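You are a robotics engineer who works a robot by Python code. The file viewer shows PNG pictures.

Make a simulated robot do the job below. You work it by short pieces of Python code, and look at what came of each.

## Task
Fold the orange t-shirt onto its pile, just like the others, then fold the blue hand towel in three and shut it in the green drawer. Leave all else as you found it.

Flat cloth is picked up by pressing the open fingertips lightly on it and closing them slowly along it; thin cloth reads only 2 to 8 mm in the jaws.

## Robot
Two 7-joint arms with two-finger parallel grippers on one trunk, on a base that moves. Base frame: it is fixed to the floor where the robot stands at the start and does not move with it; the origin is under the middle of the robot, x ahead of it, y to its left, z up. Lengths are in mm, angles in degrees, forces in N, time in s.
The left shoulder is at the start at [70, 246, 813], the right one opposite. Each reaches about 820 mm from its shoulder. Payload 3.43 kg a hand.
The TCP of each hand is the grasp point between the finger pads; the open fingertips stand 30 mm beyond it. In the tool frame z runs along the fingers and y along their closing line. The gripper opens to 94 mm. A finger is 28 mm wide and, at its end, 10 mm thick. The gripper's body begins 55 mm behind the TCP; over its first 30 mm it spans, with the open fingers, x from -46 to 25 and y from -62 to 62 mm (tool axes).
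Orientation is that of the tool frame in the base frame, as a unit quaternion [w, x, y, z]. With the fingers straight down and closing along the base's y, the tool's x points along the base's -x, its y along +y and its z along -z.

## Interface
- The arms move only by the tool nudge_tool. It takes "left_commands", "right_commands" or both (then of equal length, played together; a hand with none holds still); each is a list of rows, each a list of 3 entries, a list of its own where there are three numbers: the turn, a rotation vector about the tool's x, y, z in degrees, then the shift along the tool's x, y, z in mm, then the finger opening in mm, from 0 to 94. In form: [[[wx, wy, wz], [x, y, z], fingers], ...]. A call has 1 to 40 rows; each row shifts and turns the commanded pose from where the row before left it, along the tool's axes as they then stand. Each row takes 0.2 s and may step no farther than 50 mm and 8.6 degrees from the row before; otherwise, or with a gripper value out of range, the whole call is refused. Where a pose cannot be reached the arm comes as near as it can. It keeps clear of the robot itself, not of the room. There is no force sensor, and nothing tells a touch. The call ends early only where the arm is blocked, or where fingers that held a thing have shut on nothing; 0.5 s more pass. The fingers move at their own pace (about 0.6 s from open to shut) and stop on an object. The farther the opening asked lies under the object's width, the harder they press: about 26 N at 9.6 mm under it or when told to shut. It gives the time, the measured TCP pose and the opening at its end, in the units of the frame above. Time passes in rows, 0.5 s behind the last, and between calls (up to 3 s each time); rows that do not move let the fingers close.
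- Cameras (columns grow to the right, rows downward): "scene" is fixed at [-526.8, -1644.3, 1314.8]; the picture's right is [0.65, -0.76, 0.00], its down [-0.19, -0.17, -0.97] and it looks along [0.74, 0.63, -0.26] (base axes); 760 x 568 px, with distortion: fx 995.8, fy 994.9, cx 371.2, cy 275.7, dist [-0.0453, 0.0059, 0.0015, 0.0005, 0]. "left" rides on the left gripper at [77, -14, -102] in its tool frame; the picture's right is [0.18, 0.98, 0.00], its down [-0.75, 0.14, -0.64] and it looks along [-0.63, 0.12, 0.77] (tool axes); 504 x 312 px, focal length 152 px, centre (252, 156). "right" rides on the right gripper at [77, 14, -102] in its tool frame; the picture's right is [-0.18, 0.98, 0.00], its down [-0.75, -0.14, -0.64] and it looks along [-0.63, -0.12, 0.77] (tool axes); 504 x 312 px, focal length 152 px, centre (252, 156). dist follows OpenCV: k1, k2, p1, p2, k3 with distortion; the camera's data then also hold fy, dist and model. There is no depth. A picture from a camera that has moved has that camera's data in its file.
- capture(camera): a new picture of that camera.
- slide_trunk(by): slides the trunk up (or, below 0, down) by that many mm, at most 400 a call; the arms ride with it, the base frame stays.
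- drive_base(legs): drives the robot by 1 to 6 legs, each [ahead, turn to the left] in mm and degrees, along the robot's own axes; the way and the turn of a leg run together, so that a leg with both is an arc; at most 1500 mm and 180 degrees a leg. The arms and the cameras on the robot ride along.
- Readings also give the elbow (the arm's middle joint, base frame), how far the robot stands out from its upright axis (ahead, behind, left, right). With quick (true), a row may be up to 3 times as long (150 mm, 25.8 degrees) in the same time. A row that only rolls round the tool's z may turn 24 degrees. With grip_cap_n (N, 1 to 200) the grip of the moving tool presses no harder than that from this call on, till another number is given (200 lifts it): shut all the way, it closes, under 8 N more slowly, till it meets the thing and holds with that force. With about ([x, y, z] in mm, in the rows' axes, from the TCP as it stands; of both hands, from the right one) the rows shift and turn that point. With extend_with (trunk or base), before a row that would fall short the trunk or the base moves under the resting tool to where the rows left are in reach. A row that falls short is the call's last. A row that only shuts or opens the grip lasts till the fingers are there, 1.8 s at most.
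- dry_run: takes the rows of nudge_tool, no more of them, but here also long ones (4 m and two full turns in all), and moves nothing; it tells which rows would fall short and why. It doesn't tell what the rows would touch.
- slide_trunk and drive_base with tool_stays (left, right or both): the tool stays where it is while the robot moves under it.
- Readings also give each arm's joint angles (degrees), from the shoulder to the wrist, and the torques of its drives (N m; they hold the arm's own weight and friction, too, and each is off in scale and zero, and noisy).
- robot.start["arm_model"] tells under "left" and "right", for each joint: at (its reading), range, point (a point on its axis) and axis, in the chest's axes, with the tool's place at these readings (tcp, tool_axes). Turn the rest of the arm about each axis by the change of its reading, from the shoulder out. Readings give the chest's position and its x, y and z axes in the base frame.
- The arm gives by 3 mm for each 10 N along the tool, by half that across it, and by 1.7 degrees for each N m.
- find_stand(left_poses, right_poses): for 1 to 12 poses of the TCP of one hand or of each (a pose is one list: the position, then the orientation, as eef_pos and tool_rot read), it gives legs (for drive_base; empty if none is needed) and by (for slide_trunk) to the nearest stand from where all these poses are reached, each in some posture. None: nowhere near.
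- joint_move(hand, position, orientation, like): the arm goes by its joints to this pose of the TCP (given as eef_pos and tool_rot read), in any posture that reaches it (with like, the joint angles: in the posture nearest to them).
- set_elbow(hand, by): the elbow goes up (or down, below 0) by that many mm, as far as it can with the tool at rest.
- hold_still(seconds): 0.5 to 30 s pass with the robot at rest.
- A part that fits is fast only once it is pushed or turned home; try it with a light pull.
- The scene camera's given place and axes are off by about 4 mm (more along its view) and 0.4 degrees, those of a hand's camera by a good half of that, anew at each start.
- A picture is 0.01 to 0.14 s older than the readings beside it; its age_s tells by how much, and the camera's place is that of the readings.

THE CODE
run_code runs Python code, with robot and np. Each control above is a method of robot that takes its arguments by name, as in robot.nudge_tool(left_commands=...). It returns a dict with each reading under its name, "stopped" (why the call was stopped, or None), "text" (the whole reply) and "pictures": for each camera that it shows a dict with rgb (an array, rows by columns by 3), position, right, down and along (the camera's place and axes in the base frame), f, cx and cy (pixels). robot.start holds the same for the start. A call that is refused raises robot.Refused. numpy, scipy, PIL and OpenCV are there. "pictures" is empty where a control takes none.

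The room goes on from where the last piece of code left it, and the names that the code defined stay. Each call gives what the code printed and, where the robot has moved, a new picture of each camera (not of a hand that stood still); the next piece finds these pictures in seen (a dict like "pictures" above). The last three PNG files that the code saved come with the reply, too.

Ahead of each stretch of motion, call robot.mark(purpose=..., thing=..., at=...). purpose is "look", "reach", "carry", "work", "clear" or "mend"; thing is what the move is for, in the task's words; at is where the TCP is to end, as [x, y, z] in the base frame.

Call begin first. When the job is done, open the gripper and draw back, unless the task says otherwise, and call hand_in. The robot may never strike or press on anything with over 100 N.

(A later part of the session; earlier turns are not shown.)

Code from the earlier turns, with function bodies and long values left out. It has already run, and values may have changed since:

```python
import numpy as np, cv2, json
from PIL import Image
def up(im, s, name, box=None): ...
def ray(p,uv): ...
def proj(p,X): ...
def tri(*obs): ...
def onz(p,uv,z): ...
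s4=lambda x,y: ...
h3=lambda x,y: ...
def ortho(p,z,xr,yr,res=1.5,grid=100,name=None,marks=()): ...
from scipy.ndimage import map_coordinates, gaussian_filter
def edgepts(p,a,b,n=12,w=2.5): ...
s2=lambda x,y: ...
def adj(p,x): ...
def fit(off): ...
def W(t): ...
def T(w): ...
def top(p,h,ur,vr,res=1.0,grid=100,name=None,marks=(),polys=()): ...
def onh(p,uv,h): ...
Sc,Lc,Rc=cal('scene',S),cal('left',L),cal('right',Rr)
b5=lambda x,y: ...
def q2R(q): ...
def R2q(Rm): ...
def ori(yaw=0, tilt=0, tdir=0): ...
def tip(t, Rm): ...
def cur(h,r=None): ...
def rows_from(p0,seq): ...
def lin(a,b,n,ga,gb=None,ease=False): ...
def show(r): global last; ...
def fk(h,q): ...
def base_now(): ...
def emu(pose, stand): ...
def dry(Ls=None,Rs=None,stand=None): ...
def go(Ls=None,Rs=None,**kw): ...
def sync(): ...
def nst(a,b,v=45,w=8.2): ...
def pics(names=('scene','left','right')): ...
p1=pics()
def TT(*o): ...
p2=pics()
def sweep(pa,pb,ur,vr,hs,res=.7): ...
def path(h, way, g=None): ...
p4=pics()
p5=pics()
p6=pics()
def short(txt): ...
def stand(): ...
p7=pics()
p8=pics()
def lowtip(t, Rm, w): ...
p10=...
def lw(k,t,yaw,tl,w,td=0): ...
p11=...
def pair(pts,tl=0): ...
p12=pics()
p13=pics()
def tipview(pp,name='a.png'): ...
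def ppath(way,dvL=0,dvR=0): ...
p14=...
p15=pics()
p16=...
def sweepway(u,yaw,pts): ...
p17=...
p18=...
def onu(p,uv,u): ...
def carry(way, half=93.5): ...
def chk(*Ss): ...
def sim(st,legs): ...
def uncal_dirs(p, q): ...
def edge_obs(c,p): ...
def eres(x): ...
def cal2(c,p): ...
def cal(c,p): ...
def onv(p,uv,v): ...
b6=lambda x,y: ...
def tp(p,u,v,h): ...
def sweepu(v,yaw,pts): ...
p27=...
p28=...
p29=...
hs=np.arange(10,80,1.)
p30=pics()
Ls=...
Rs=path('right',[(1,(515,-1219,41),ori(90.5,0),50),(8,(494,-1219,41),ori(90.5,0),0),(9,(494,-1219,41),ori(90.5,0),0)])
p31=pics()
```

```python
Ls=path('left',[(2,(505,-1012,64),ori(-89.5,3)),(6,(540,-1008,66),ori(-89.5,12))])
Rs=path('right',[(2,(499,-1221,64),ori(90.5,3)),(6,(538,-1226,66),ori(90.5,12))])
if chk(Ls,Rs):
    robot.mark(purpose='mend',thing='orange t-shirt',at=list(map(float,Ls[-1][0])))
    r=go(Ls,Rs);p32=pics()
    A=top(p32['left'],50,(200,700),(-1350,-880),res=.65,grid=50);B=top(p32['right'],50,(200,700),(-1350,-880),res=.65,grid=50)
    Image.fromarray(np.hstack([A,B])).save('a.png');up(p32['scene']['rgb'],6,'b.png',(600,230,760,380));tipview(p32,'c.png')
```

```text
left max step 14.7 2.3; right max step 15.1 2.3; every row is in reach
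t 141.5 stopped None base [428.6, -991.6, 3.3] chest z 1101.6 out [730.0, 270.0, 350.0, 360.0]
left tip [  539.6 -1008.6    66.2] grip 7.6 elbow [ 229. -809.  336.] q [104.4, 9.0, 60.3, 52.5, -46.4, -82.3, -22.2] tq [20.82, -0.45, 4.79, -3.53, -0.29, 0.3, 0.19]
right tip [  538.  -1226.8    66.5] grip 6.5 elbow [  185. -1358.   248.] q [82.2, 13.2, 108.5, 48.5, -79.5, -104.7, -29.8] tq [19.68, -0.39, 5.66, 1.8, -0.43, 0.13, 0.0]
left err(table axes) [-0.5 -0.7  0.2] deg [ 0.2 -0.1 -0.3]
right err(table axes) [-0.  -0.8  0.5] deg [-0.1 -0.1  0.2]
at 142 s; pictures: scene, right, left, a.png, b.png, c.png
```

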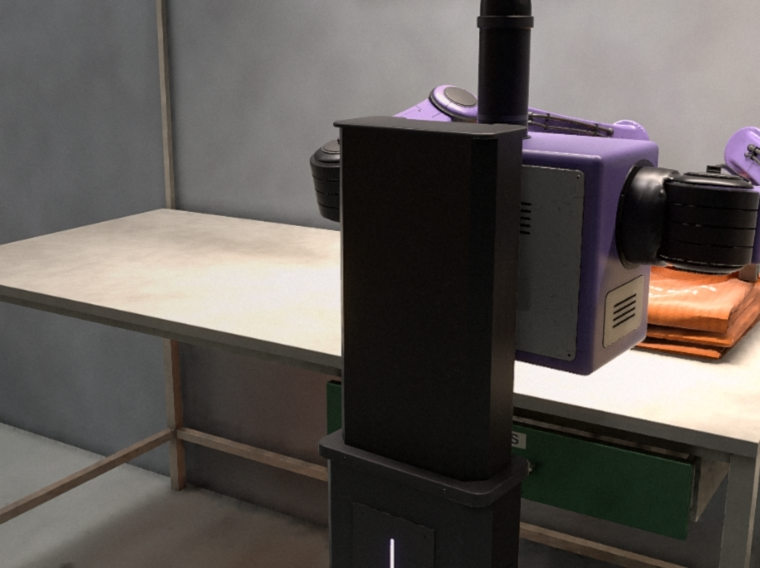

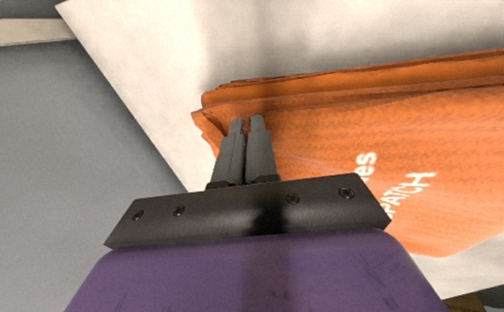

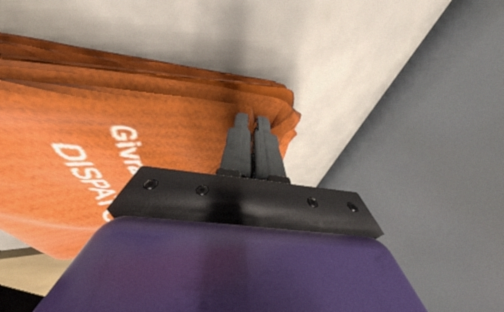

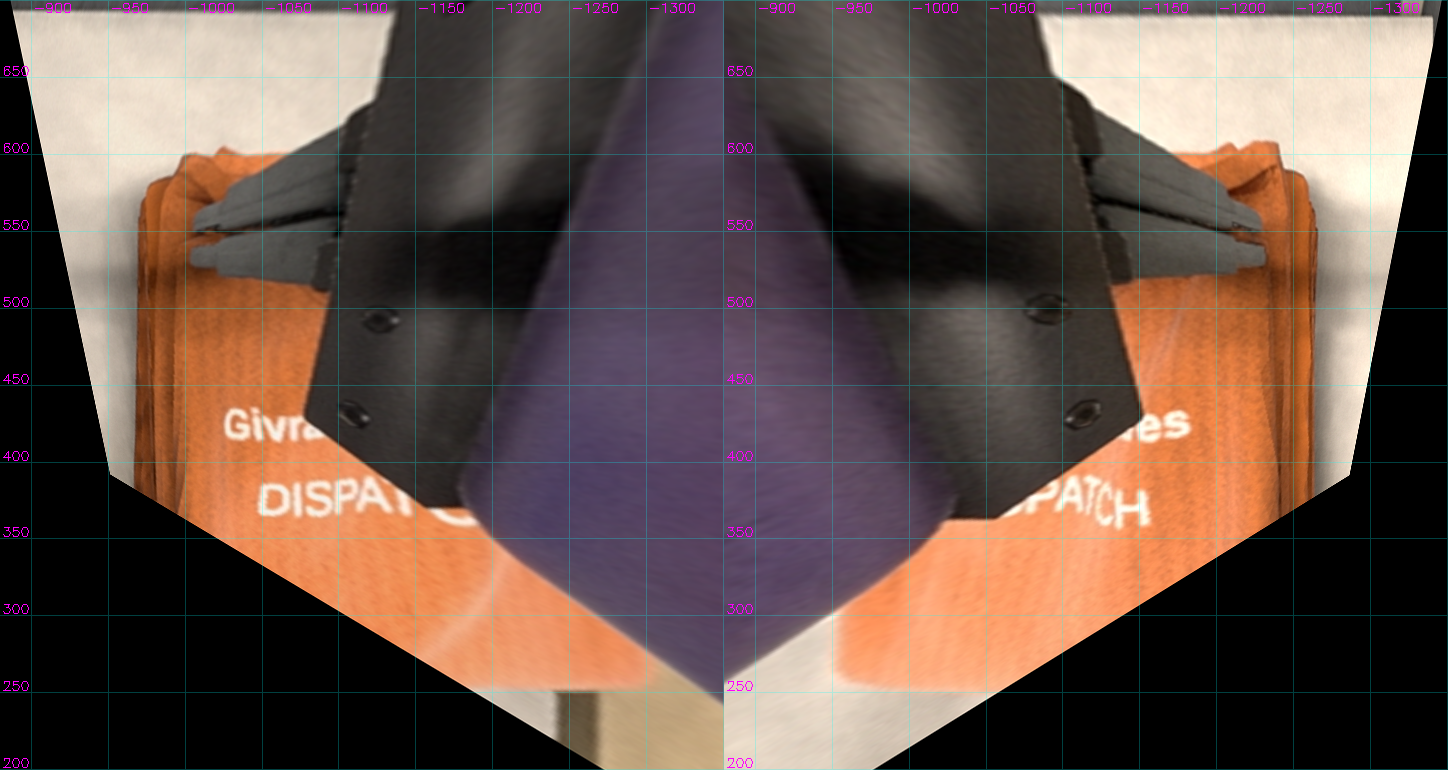

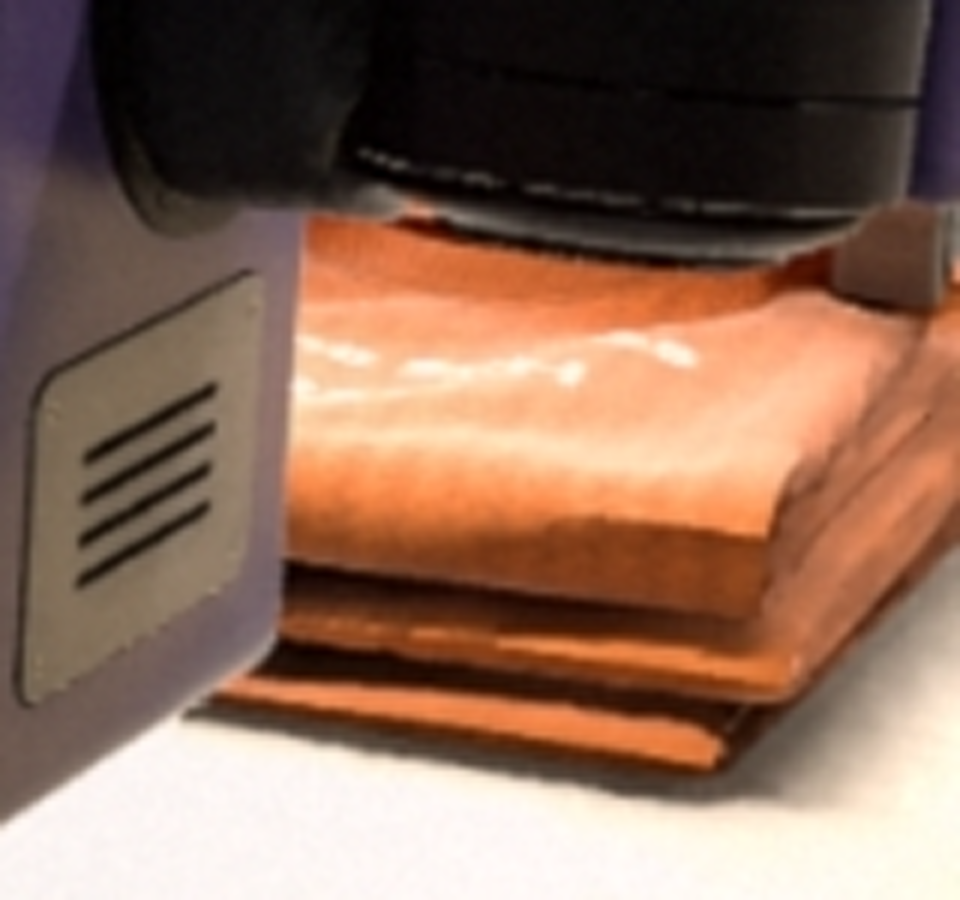

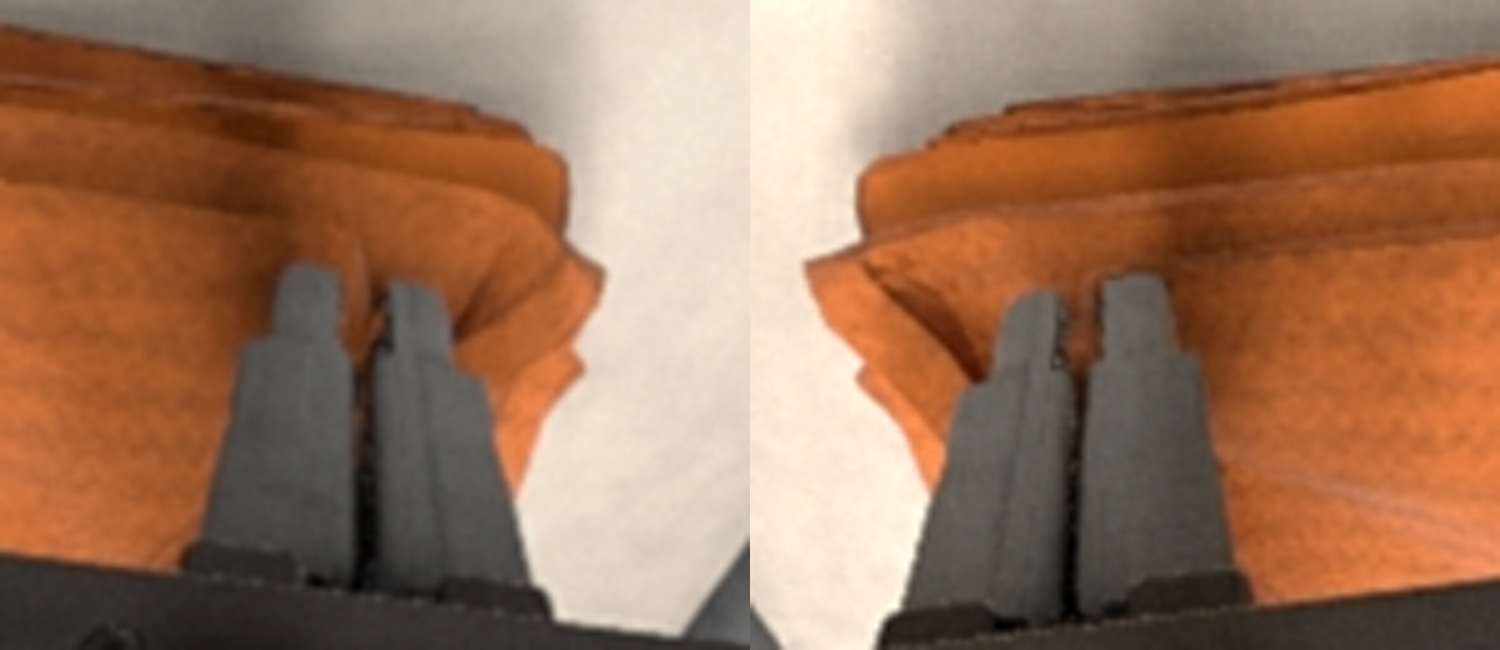

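```python
pts=[(5,546,51,18,46),(9,612,43,33,50),(11,615,85,32,56),(14,540,190,20,70)]
Ls=path('left',[(2,(553,-1008,58),ori(-89.5,14),0),(3,(556,-1008,57),ori(-89.5,15),16)]+sweepu(-1010,-89.5,pts))
Rs=path('right',[(2,(553,-1226,58),ori(90.5,14),0),(3,(556,-1226,57),ori(90.5,15),16)]+sweepu(-1224,90.5,pts))
if chk(Ls,Rs):
    robot.mark(purpose='work',thing='orange t-shirt',at=list(map(float,Ls[8][0])))
    r=go(Ls,Rs);p33=pics()
    A=top(p33['left'],50,(200,700),(-1350,-880),res=.65,grid=50);B=top(p33['right'],50,(200,700),(-1350,-880),res=.65,grid=50)
    Image.fromarray(np.hstack([A,B])).save('a.png');up(p33['scene']['rgb'],6,'b.png',(600,230,760,380))
    Image.fromarray(np.hstack([cv2.resize(p33[c]['rgb'][20:200,b:b+190].copy(),None,fx=4,fy=4,interpolation=cv2.INTER_CUBIC) for c,b in(('left',60),('right',250))])).save('c.png')
```

```text
left max step 50.0 4.0; right max step 50.0 4.0; right hand would fall short: row 12 (row 12: the arm is stretched; short by 31.0 mm and 4.0 degrees; another posture of the arm reaches the last pose; with extend_with the robot looks for a place from which the rows are in reach)
at 142 s; pictures: scene
```

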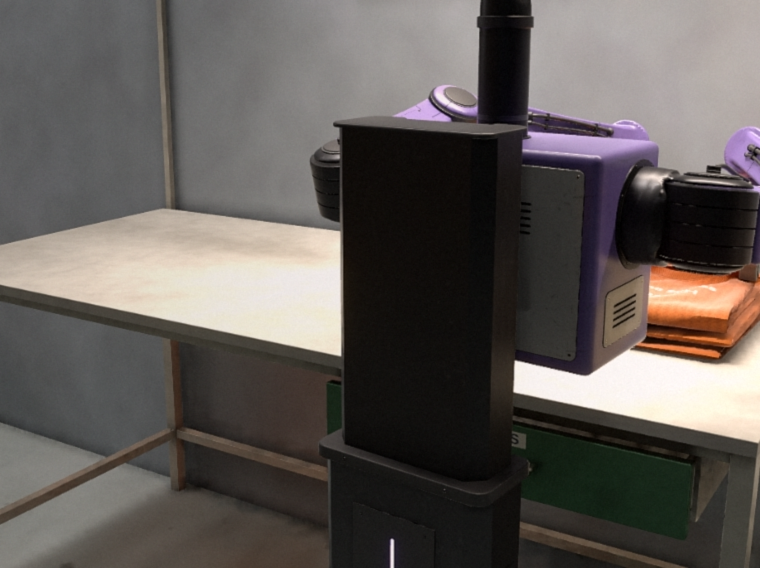

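```python
pts=[(5,546,51,19,46),(9,610,43,36,50),(11,604,85,35,56),(15,520,180,18,70)]
Ls=path('left',[(2,(553,-1008,58),ori(-89.5,14),0),(3,(556,-1008,57),ori(-89.5,15),16)]+sweepu(-1010,-89.5,pts))
Rs=path('right',[(2,(553,-1226,58),ori(90.5,14),0),(3,(556,-1226,57),ori(90.5,15),16)]+sweepu(-1224,90.5,pts))
if chk(Ls,Rs):
    robot.mark(purpose='work',thing='orange t-shirt',at=list(map(float,Ls[-1][0])))
    r=go(Ls,Rs);p33=pics()
    A=top(p33['left'],50,(200,700),(-1350,-880),res=.65,grid=50);B=top(p33['right'],50,(200,700),(-1350,-880),res=.65,grid=50)
    Image.fromarray(np.hstack([A,B])).save('a.png');up(p33['scene']['rgb'],6,'b.png',(600,230,760,380))
    Image.fromarray(np.hstack([cv2.resize(p33[c]['rgb'][20:200,b:b+190].copy(),None,fx=4,fy=4,interpolation=cv2.INTER_CUBIC) for c,b in(('left',60),('right',250))])).save('c.png')
```

```text
left max step 33.9 4.3; right max step 33.9 4.3; every row is in reach
t 145.5 stopped None base [428.5, -991.6, 3.3] chest z 1101.4 out [760.0, 270.0, 340.0, 340.0]
left tip [  558.2 -1009.6   194.3] grip 70.2 elbow [ 216. -816.  381.] q [113.2, 7.6, 65.6, 47.1, -43.3, -92.6, -21.1] tq [19.6, -0.17, 5.01, -4.02, -0.05, 0.23, 0.11]
right tip [  557.9 -1224.1   194.2] grip 70.2 elbow [  189. -1339.   304.] q [92.8, 8.9, 114.9, 42.0, -78.4, -112.8, -29.2] tq [19.94, -0.6, 4.96, 2.03, -0.11, 0.04, 0.04]
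left err(table axes) [0.1 0.  0.4] deg [ 0.1 -0.1 -0. ]
right err(table axes) [-0.2 -0.4  0.3] deg [-0.  -0.2  0.1]
at 146 s; pictures: scene, right, left, a.png, b.png, c.png
```

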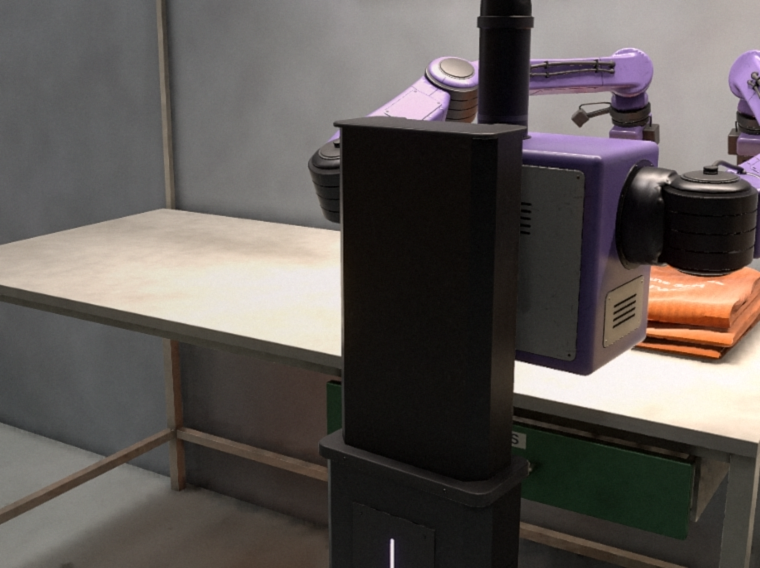

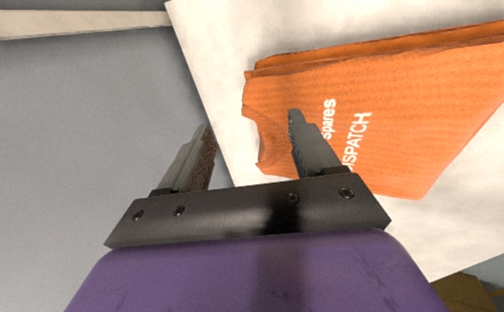

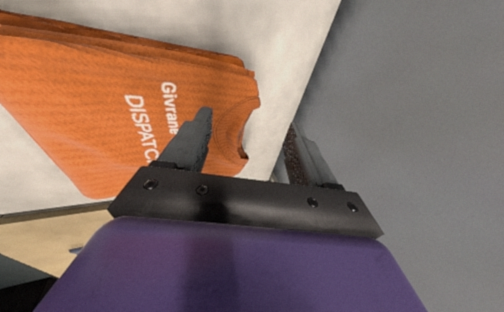

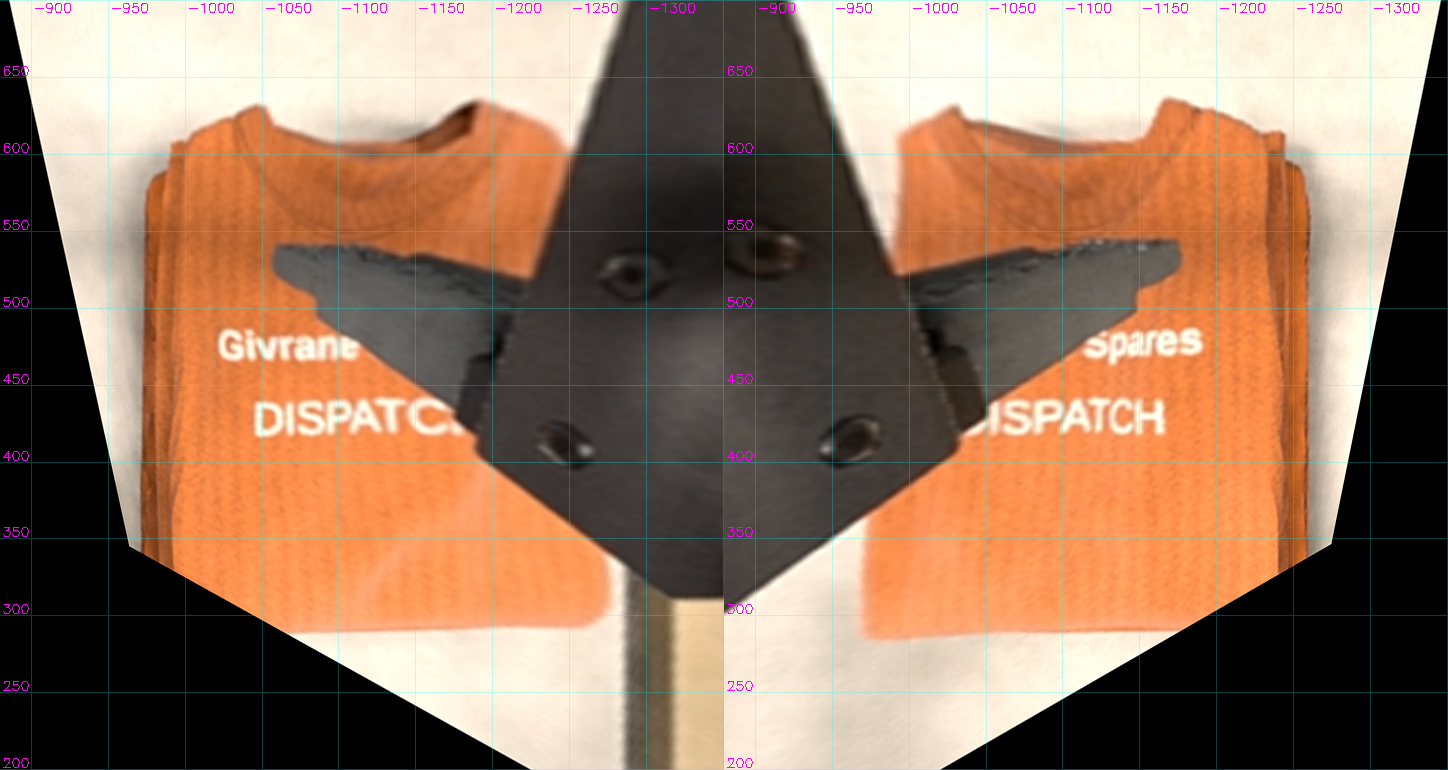

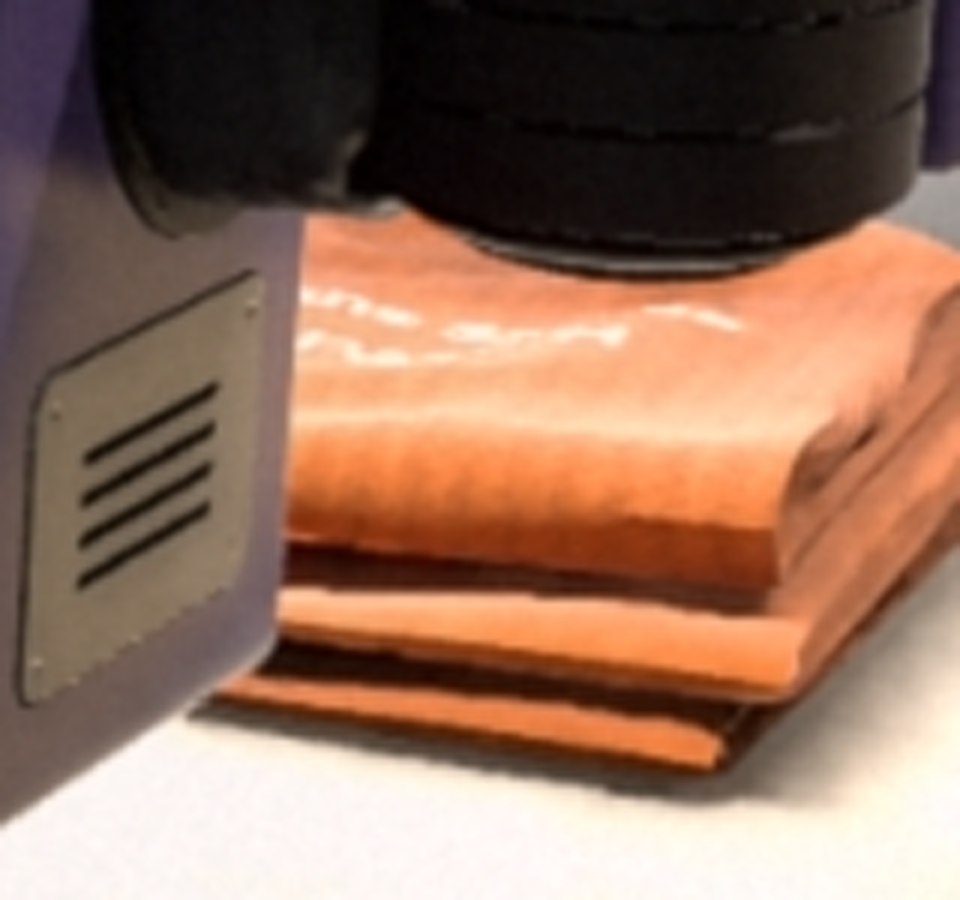

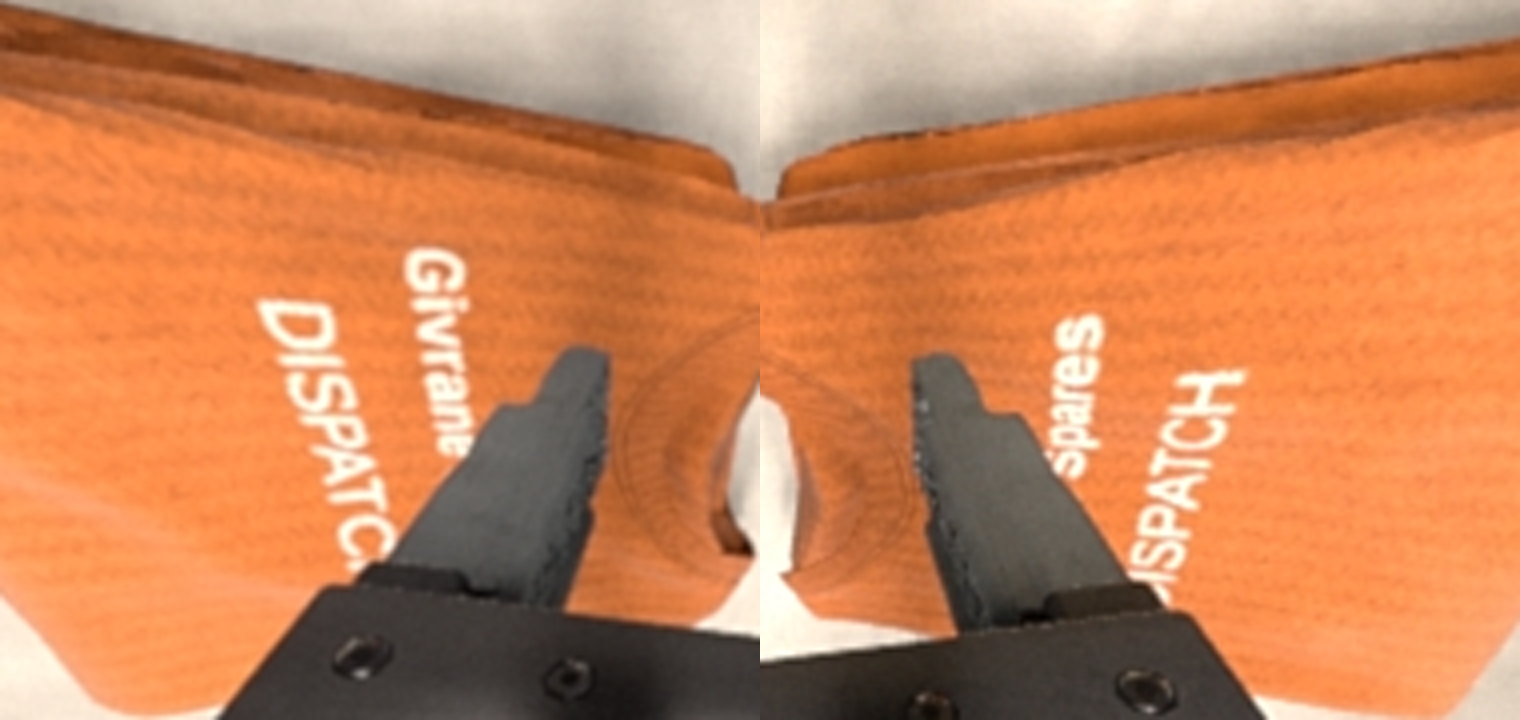

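```python
def crop(pp,c,half,s):
    q=proj(pp,W(c)).round().astype(int);x0=max(0,min(q[0]-half[0],pp['rgb'].shape[1]-2*half[0]));y0=max(0,min(q[1]-half[1],pp['rgb'].shape[0]-2*half[1]))
    print('crop origin',x0,y0,'scale',s)
    return cv2.resize(pp['rgb'][y0:y0+2*half[1],x0:x0+2*half[0]].copy(),None,fx=s,fy=s,interpolation=cv2.INTER_CUBIC)
avg=np.mean([pp['scene']['rgb'].astype(float) for pp in(p1,p2,p4,p5,p6,p7,p8,p10,p11,p12,p13,p14,p15,p16,p17,p18)],0).astype(np.uint8)
Sa=dict(Sc);Sa['rgb']=(255*(avg/255.)**.7).astype(np.uint8)
Image.fromarray(crop(Sa,(390,-730,25),(75,40),10)).save('a.png')
Image.fromarray(np.hstack([crop(cal2('left',p12['left']),(390,-680,25),(70,80),5),crop(cal2('right',p14['right']),(390,-730,25),(45,50),8)])).save('b.png')
print('a',TT((Sc,(373.5,287.3)),(cal2('left',p12['left']),(393.5,59))))
print('b',onh(Sc,(507,293.5),5),'c',onh(Sc,(434,313.5),0))
```

```text
crop origin 375 242 scale 10
crop origin 364 0 scale 5
crop origin 58 146 scale 8
a (array([ 354.4, -586.2,    2.7]), [0.1, 0.1])
b [ 439. -823.    5.] c [ 271. -762.    0.]
at 146 s; pictures: a.png, b.png
```

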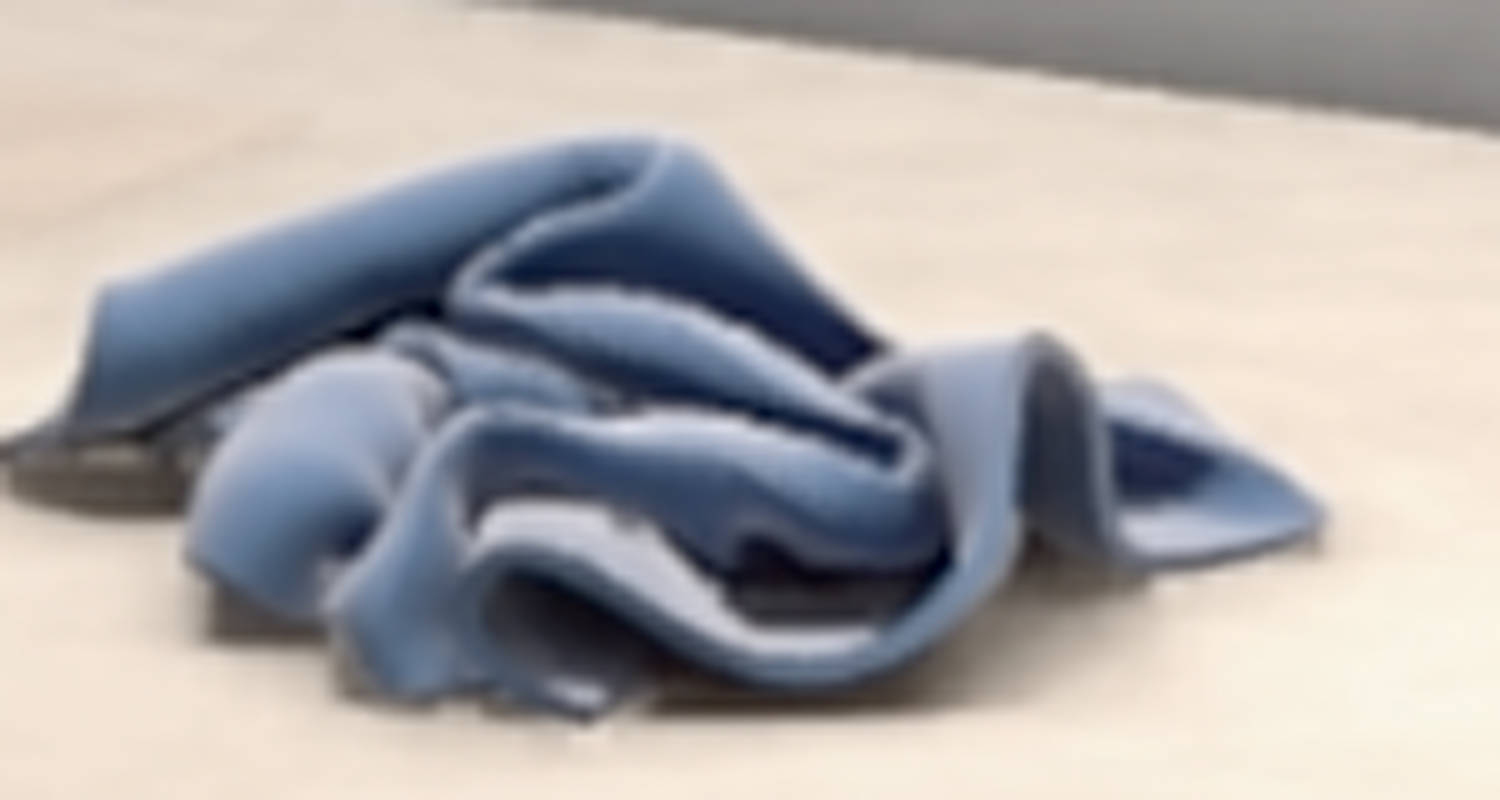

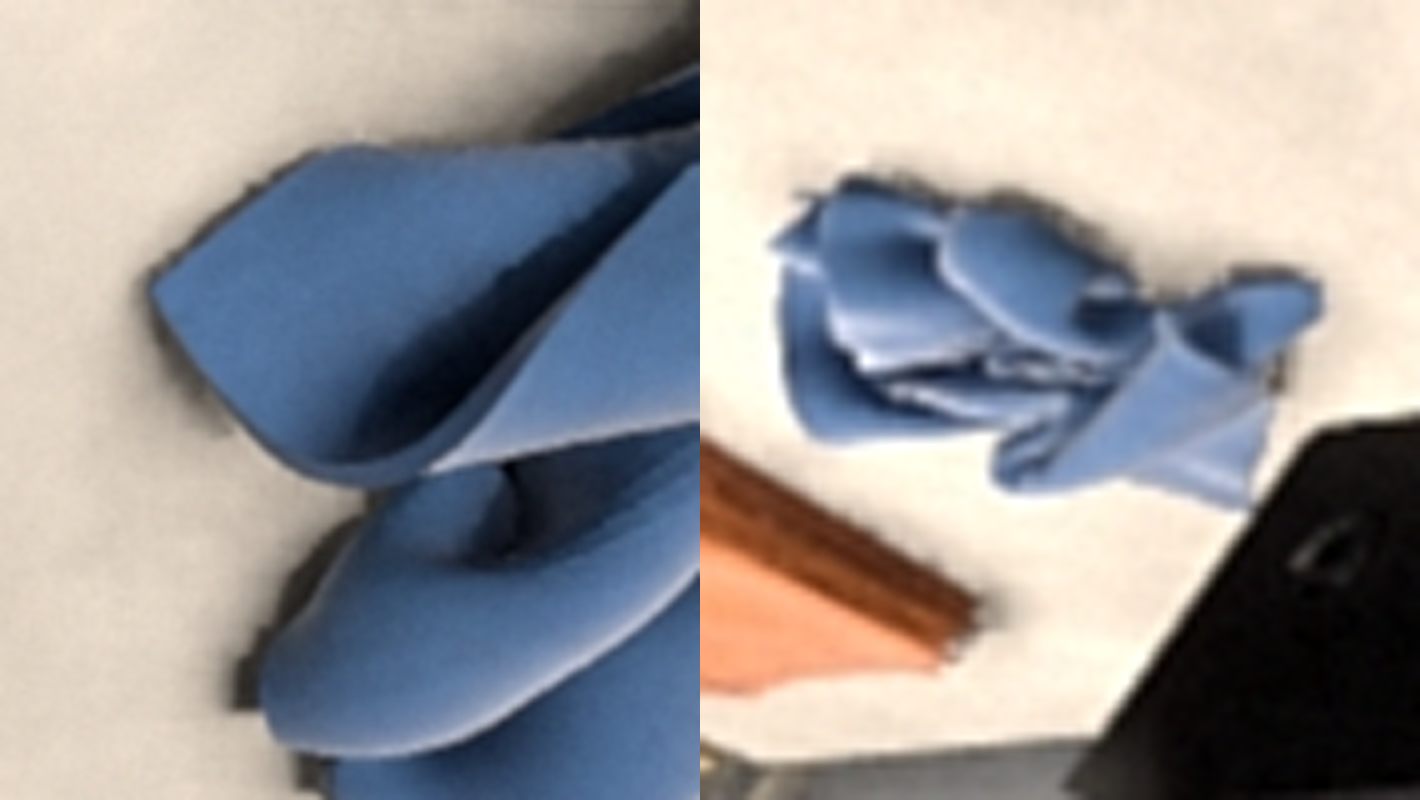

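```python
legs=[[-140,-76],[-330,0],[0,81],[125,0]]
for i in range(1,5): print(sim(stand(),legs[:i]))
Ls=path('left',[(6,(420,-1025,215),ori(-95,4),70)]);Rs=path('right',[(6,(395,-1315,215),ori(85,4),70)])
if chk(Ls,Rs):
    robot.mark(purpose='clear',thing='orange t-shirt',at=list(map(float,Ls[-1][0])))
    r=go(Ls,Rs);p34=pics()
    A=top(p34['left'],55,(200,700),(-1350,-880),res=.65,grid=50);B=top(p34['right'],55,(200,700),(-1350,-880),res=.65,grid=50)
    Image.fromarray(np.hstack([A,B])).save('a.png')
    robot.mark(purpose='reach',thing='blue hand towel',at=list(map(float,W((390,-570,245)))))
    r=robot.drive_base(legs=legs);show(r);sync();print(stand())
    p35=pics()
    up(p35['left']['rgb'],3,'b.png');up(p35['right']['rgb'],3,'c.png')
```

```text
[-241.6 -954.3  -81. ]
[-293.3 -628.3  -81. ]
[-293.3 -628.3    0. ]
[-168.3 -628.3    0. ]
left max step 22.3 2.5; right max step 30.4 2.5; every row is in reach
t 147.5 stopped None base [428.6, -991.6, 3.3] chest z 1101.8 out [610.0, 270.0, 380.0, 490.0]
left tip [  420.3 -1024.8   214.8] grip 70.2 elbow [ 191. -765.  426.] q [123.6, 17.4, 67.2, 74.4, -26.8, -104.5, -7.1] tq [16.82, -0.19, 5.85, -4.11, 0.06, 0.17, 0.2]
right tip [  395.6 -1315.3   214.5] grip 70.2 elbow [  119. -1488.   311.] q [96.1, 42.1, 106.9, 84.8, -37.3, -138.3, 5.7] tq [15.92, -0.72, 7.63, -0.52, 0.03, -0.08, 0.07]
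left err(table axes) [ 0.3  0.1 -0.2] deg [ 0.1 -0.  -0.1]
right err(table axes) [ 0.6 -0.2 -0.5] deg [-0.1 -0.2  0.1]
t 157.3 stopped None base [327.3, -582.1, 10.7] chest z 1101.9 out [610.0, 270.0, 380.0, 490.0]
left tip [ 370.7 -534.7  216.4] grip 70.2 elbow [ 115. -305.  426.] q [123.7, 17.3, 66.9, 74.3, -26.6, -104.4, -7.2] tq [16.8, 0.58, 5.91, -3.97, -0.11, 0.34, 0.15]
right tip [ 382.  -825.4  216.8] grip 70.2 elbow [  131. -1031.   313.] q [96.5, 42.2, 106.5, 84.8, -37.2, -138.0, 5.5] tq [14.62, -0.33, 7.9, -0.26, -0.18, 0.07, 0.04]
(np.float64(-187.8), np.float64(-623.1), np.float64(2.4), 1101.9)
at 157 s; pictures: scene, right, left, a.png, b.png, c.png
```

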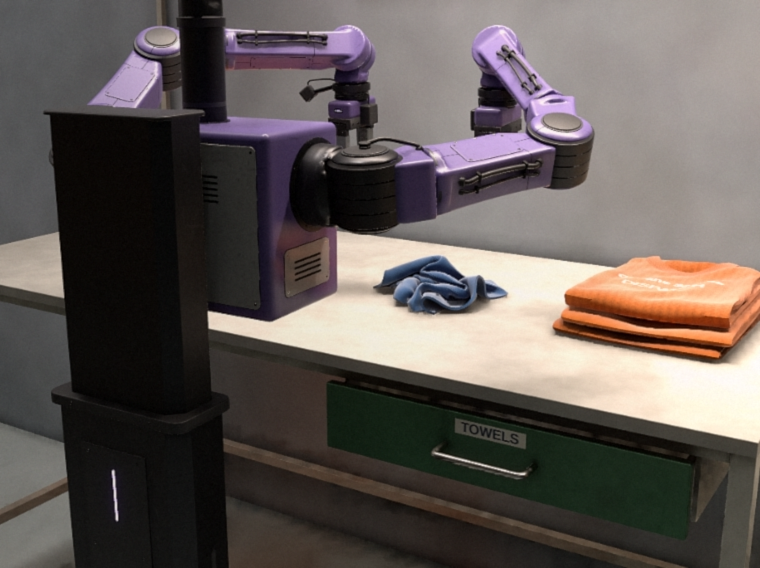

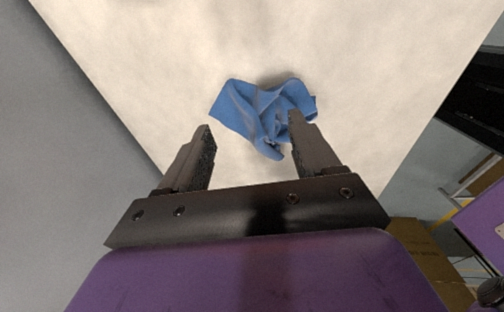

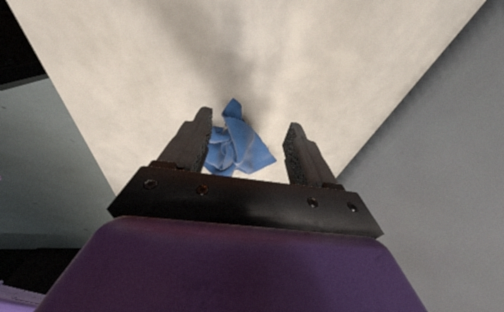

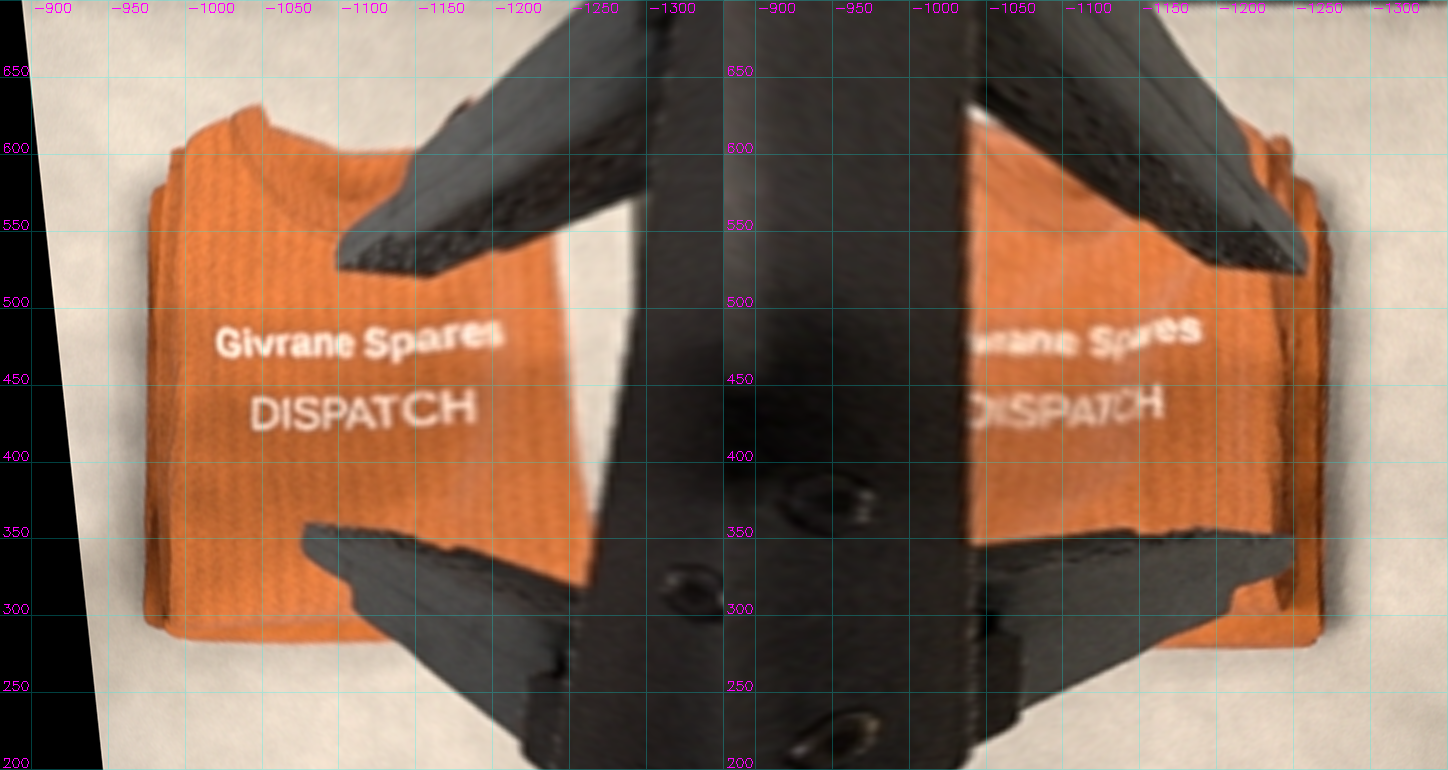

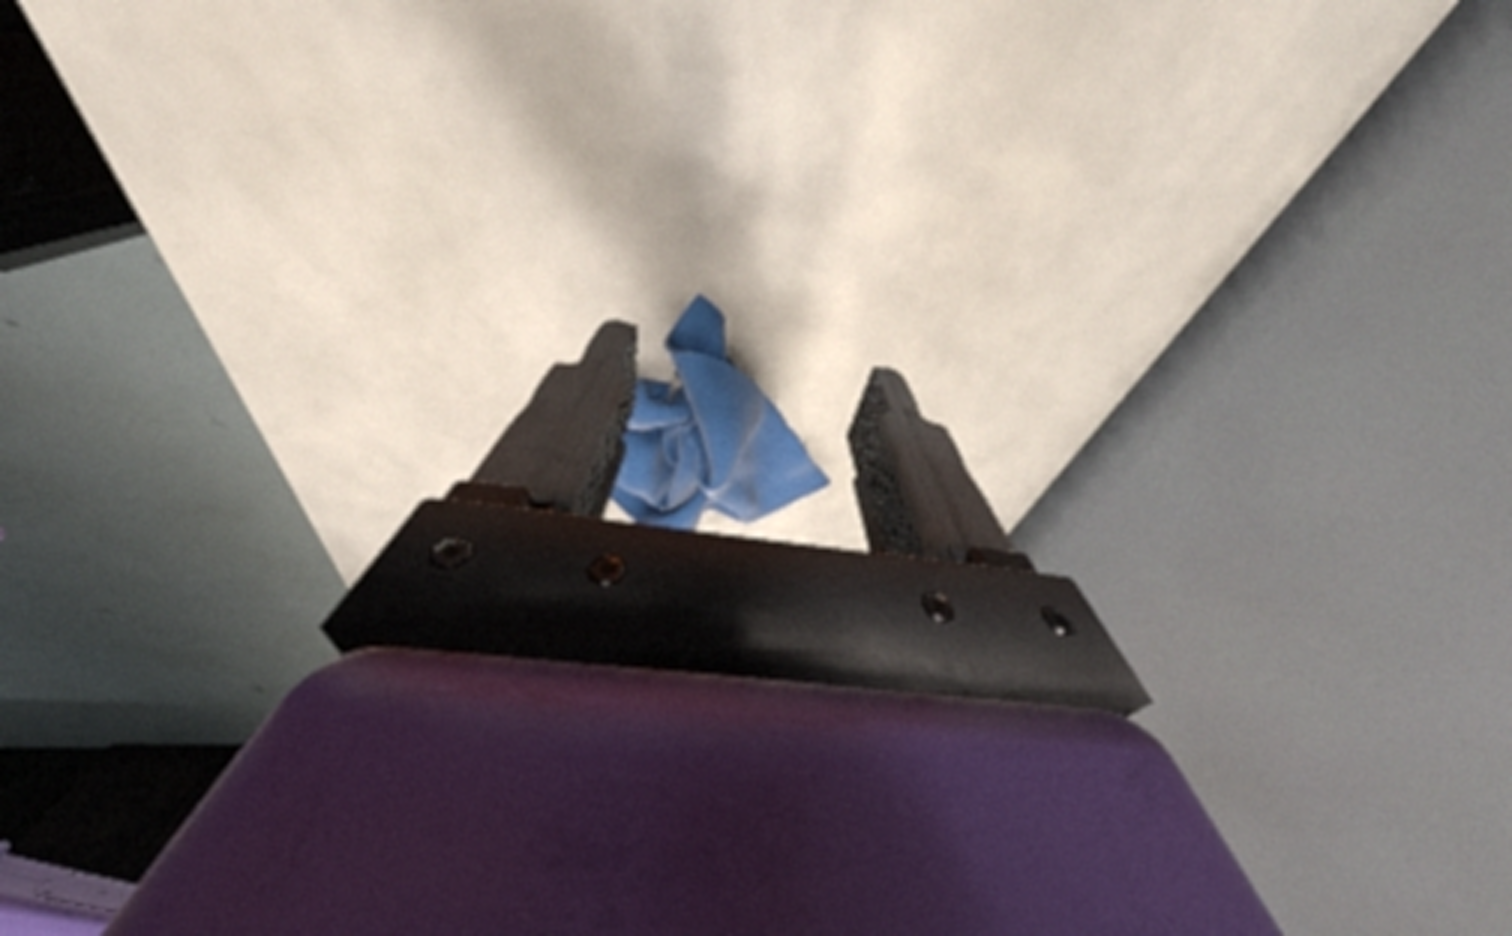

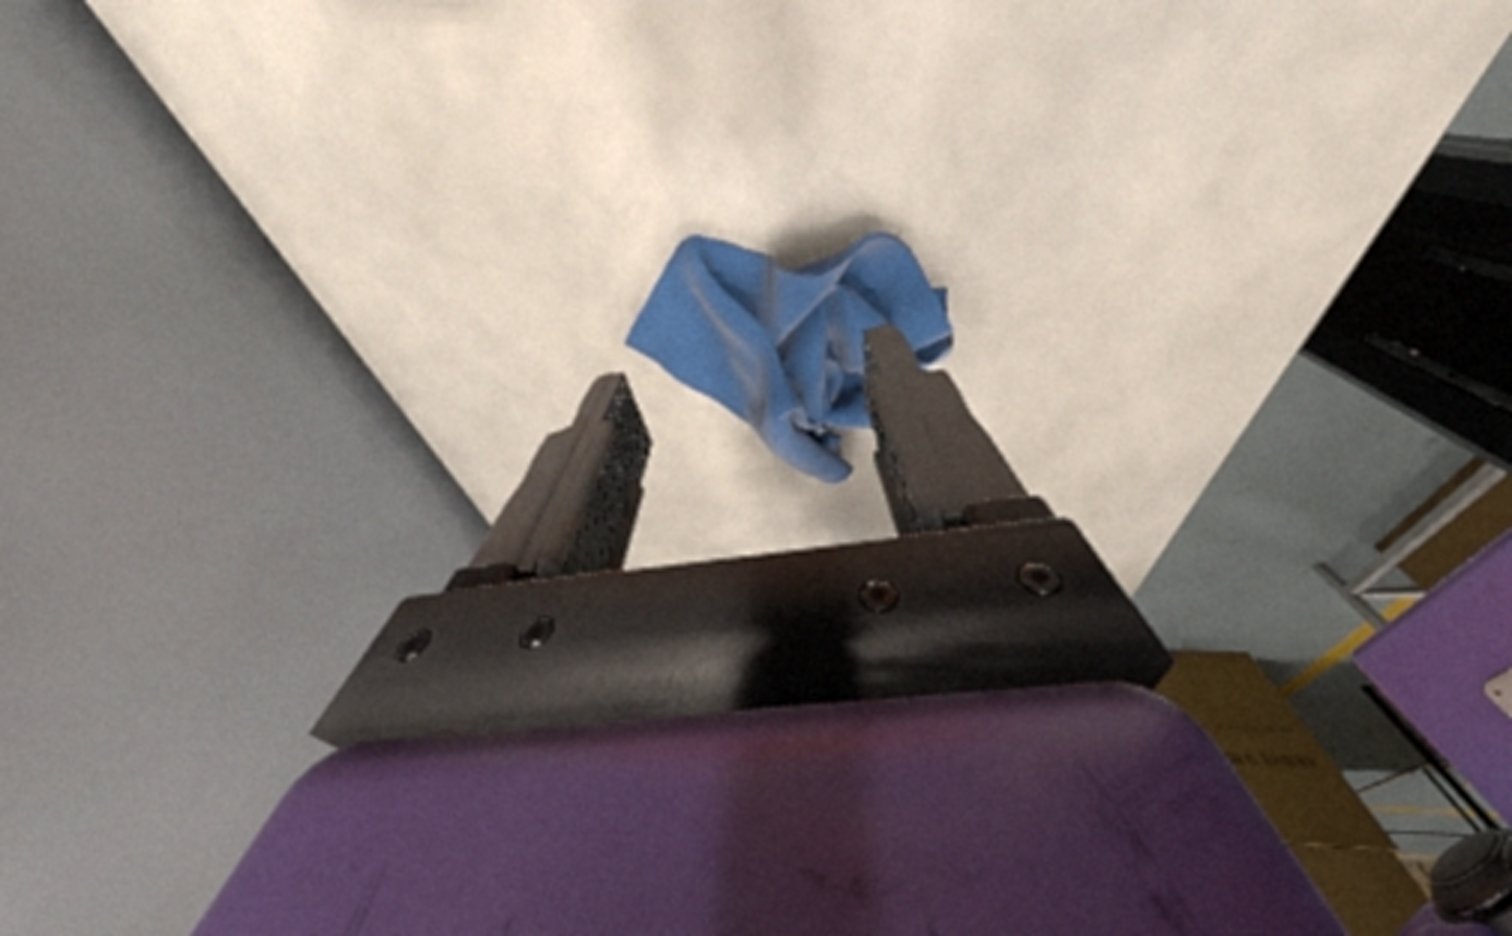

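```python
def avgpic(c,n=5):
    ps=[robot.capture(camera=c)['pictures'][c] for _ in range(n)]
    q=cal(c,ps[0]);q['rgb']=np.mean([p['rgb'].astype(float) for p in ps],0).astype(np.uint8);return q
def enh(im):
    g=im[...,2].astype(float);g=g+1.2*(g-gaussian_filter(g,12))
    lo,hi=np.percentile(g,.3),np.percentile(g,70);return (255*((g-lo)/(hi-lo)).clip(0,1)).astype(np.uint8)
l,rr=avgpic('left'),avgpic('right');p35['left']=l;p35['right']=rr
A=top(l,10,(220,600),(-880,-540),res=.45,grid=50);B=top(rr,10,(220,600),(-880,-540),res=.45,grid=50)
Image.fromarray(np.hstack([A,B])).save('a.png')
A=top(l,10,(220,600),(-880,-540),res=.45,grid=0);B=top(rr,10,(220,600),(-880,-540),res=.45,grid=0)
Image.fromarray(np.hstack([enh(A),enh(B)])).save('b.png')
print('far corner',TT((l,h3(829,483)),(rr,h3(627,342))))
print('a',TT((l,h3(700,294)),(Sc,(373.5,287.3))))
print('c',TT((rr,h3(947,289)),(Sc,(434,313.5))))
print('b',TT((rr,h3(690,237)),(Sc,(507,293.5))))
```

```text
far corner (array([ 514.2, -752. ,    3.1]), [0.2, 0.2])
a (array([ 356.5, -585.7,    2.4]), [0.8, 0.8])
c (array([ 266.2, -764.2,    1.7]), [0.3, 0.3])
b (array([ 442.4, -821.9,    4. ]), [0.6, 0.6])
at 157 s; pictures: a.png, b.png
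```

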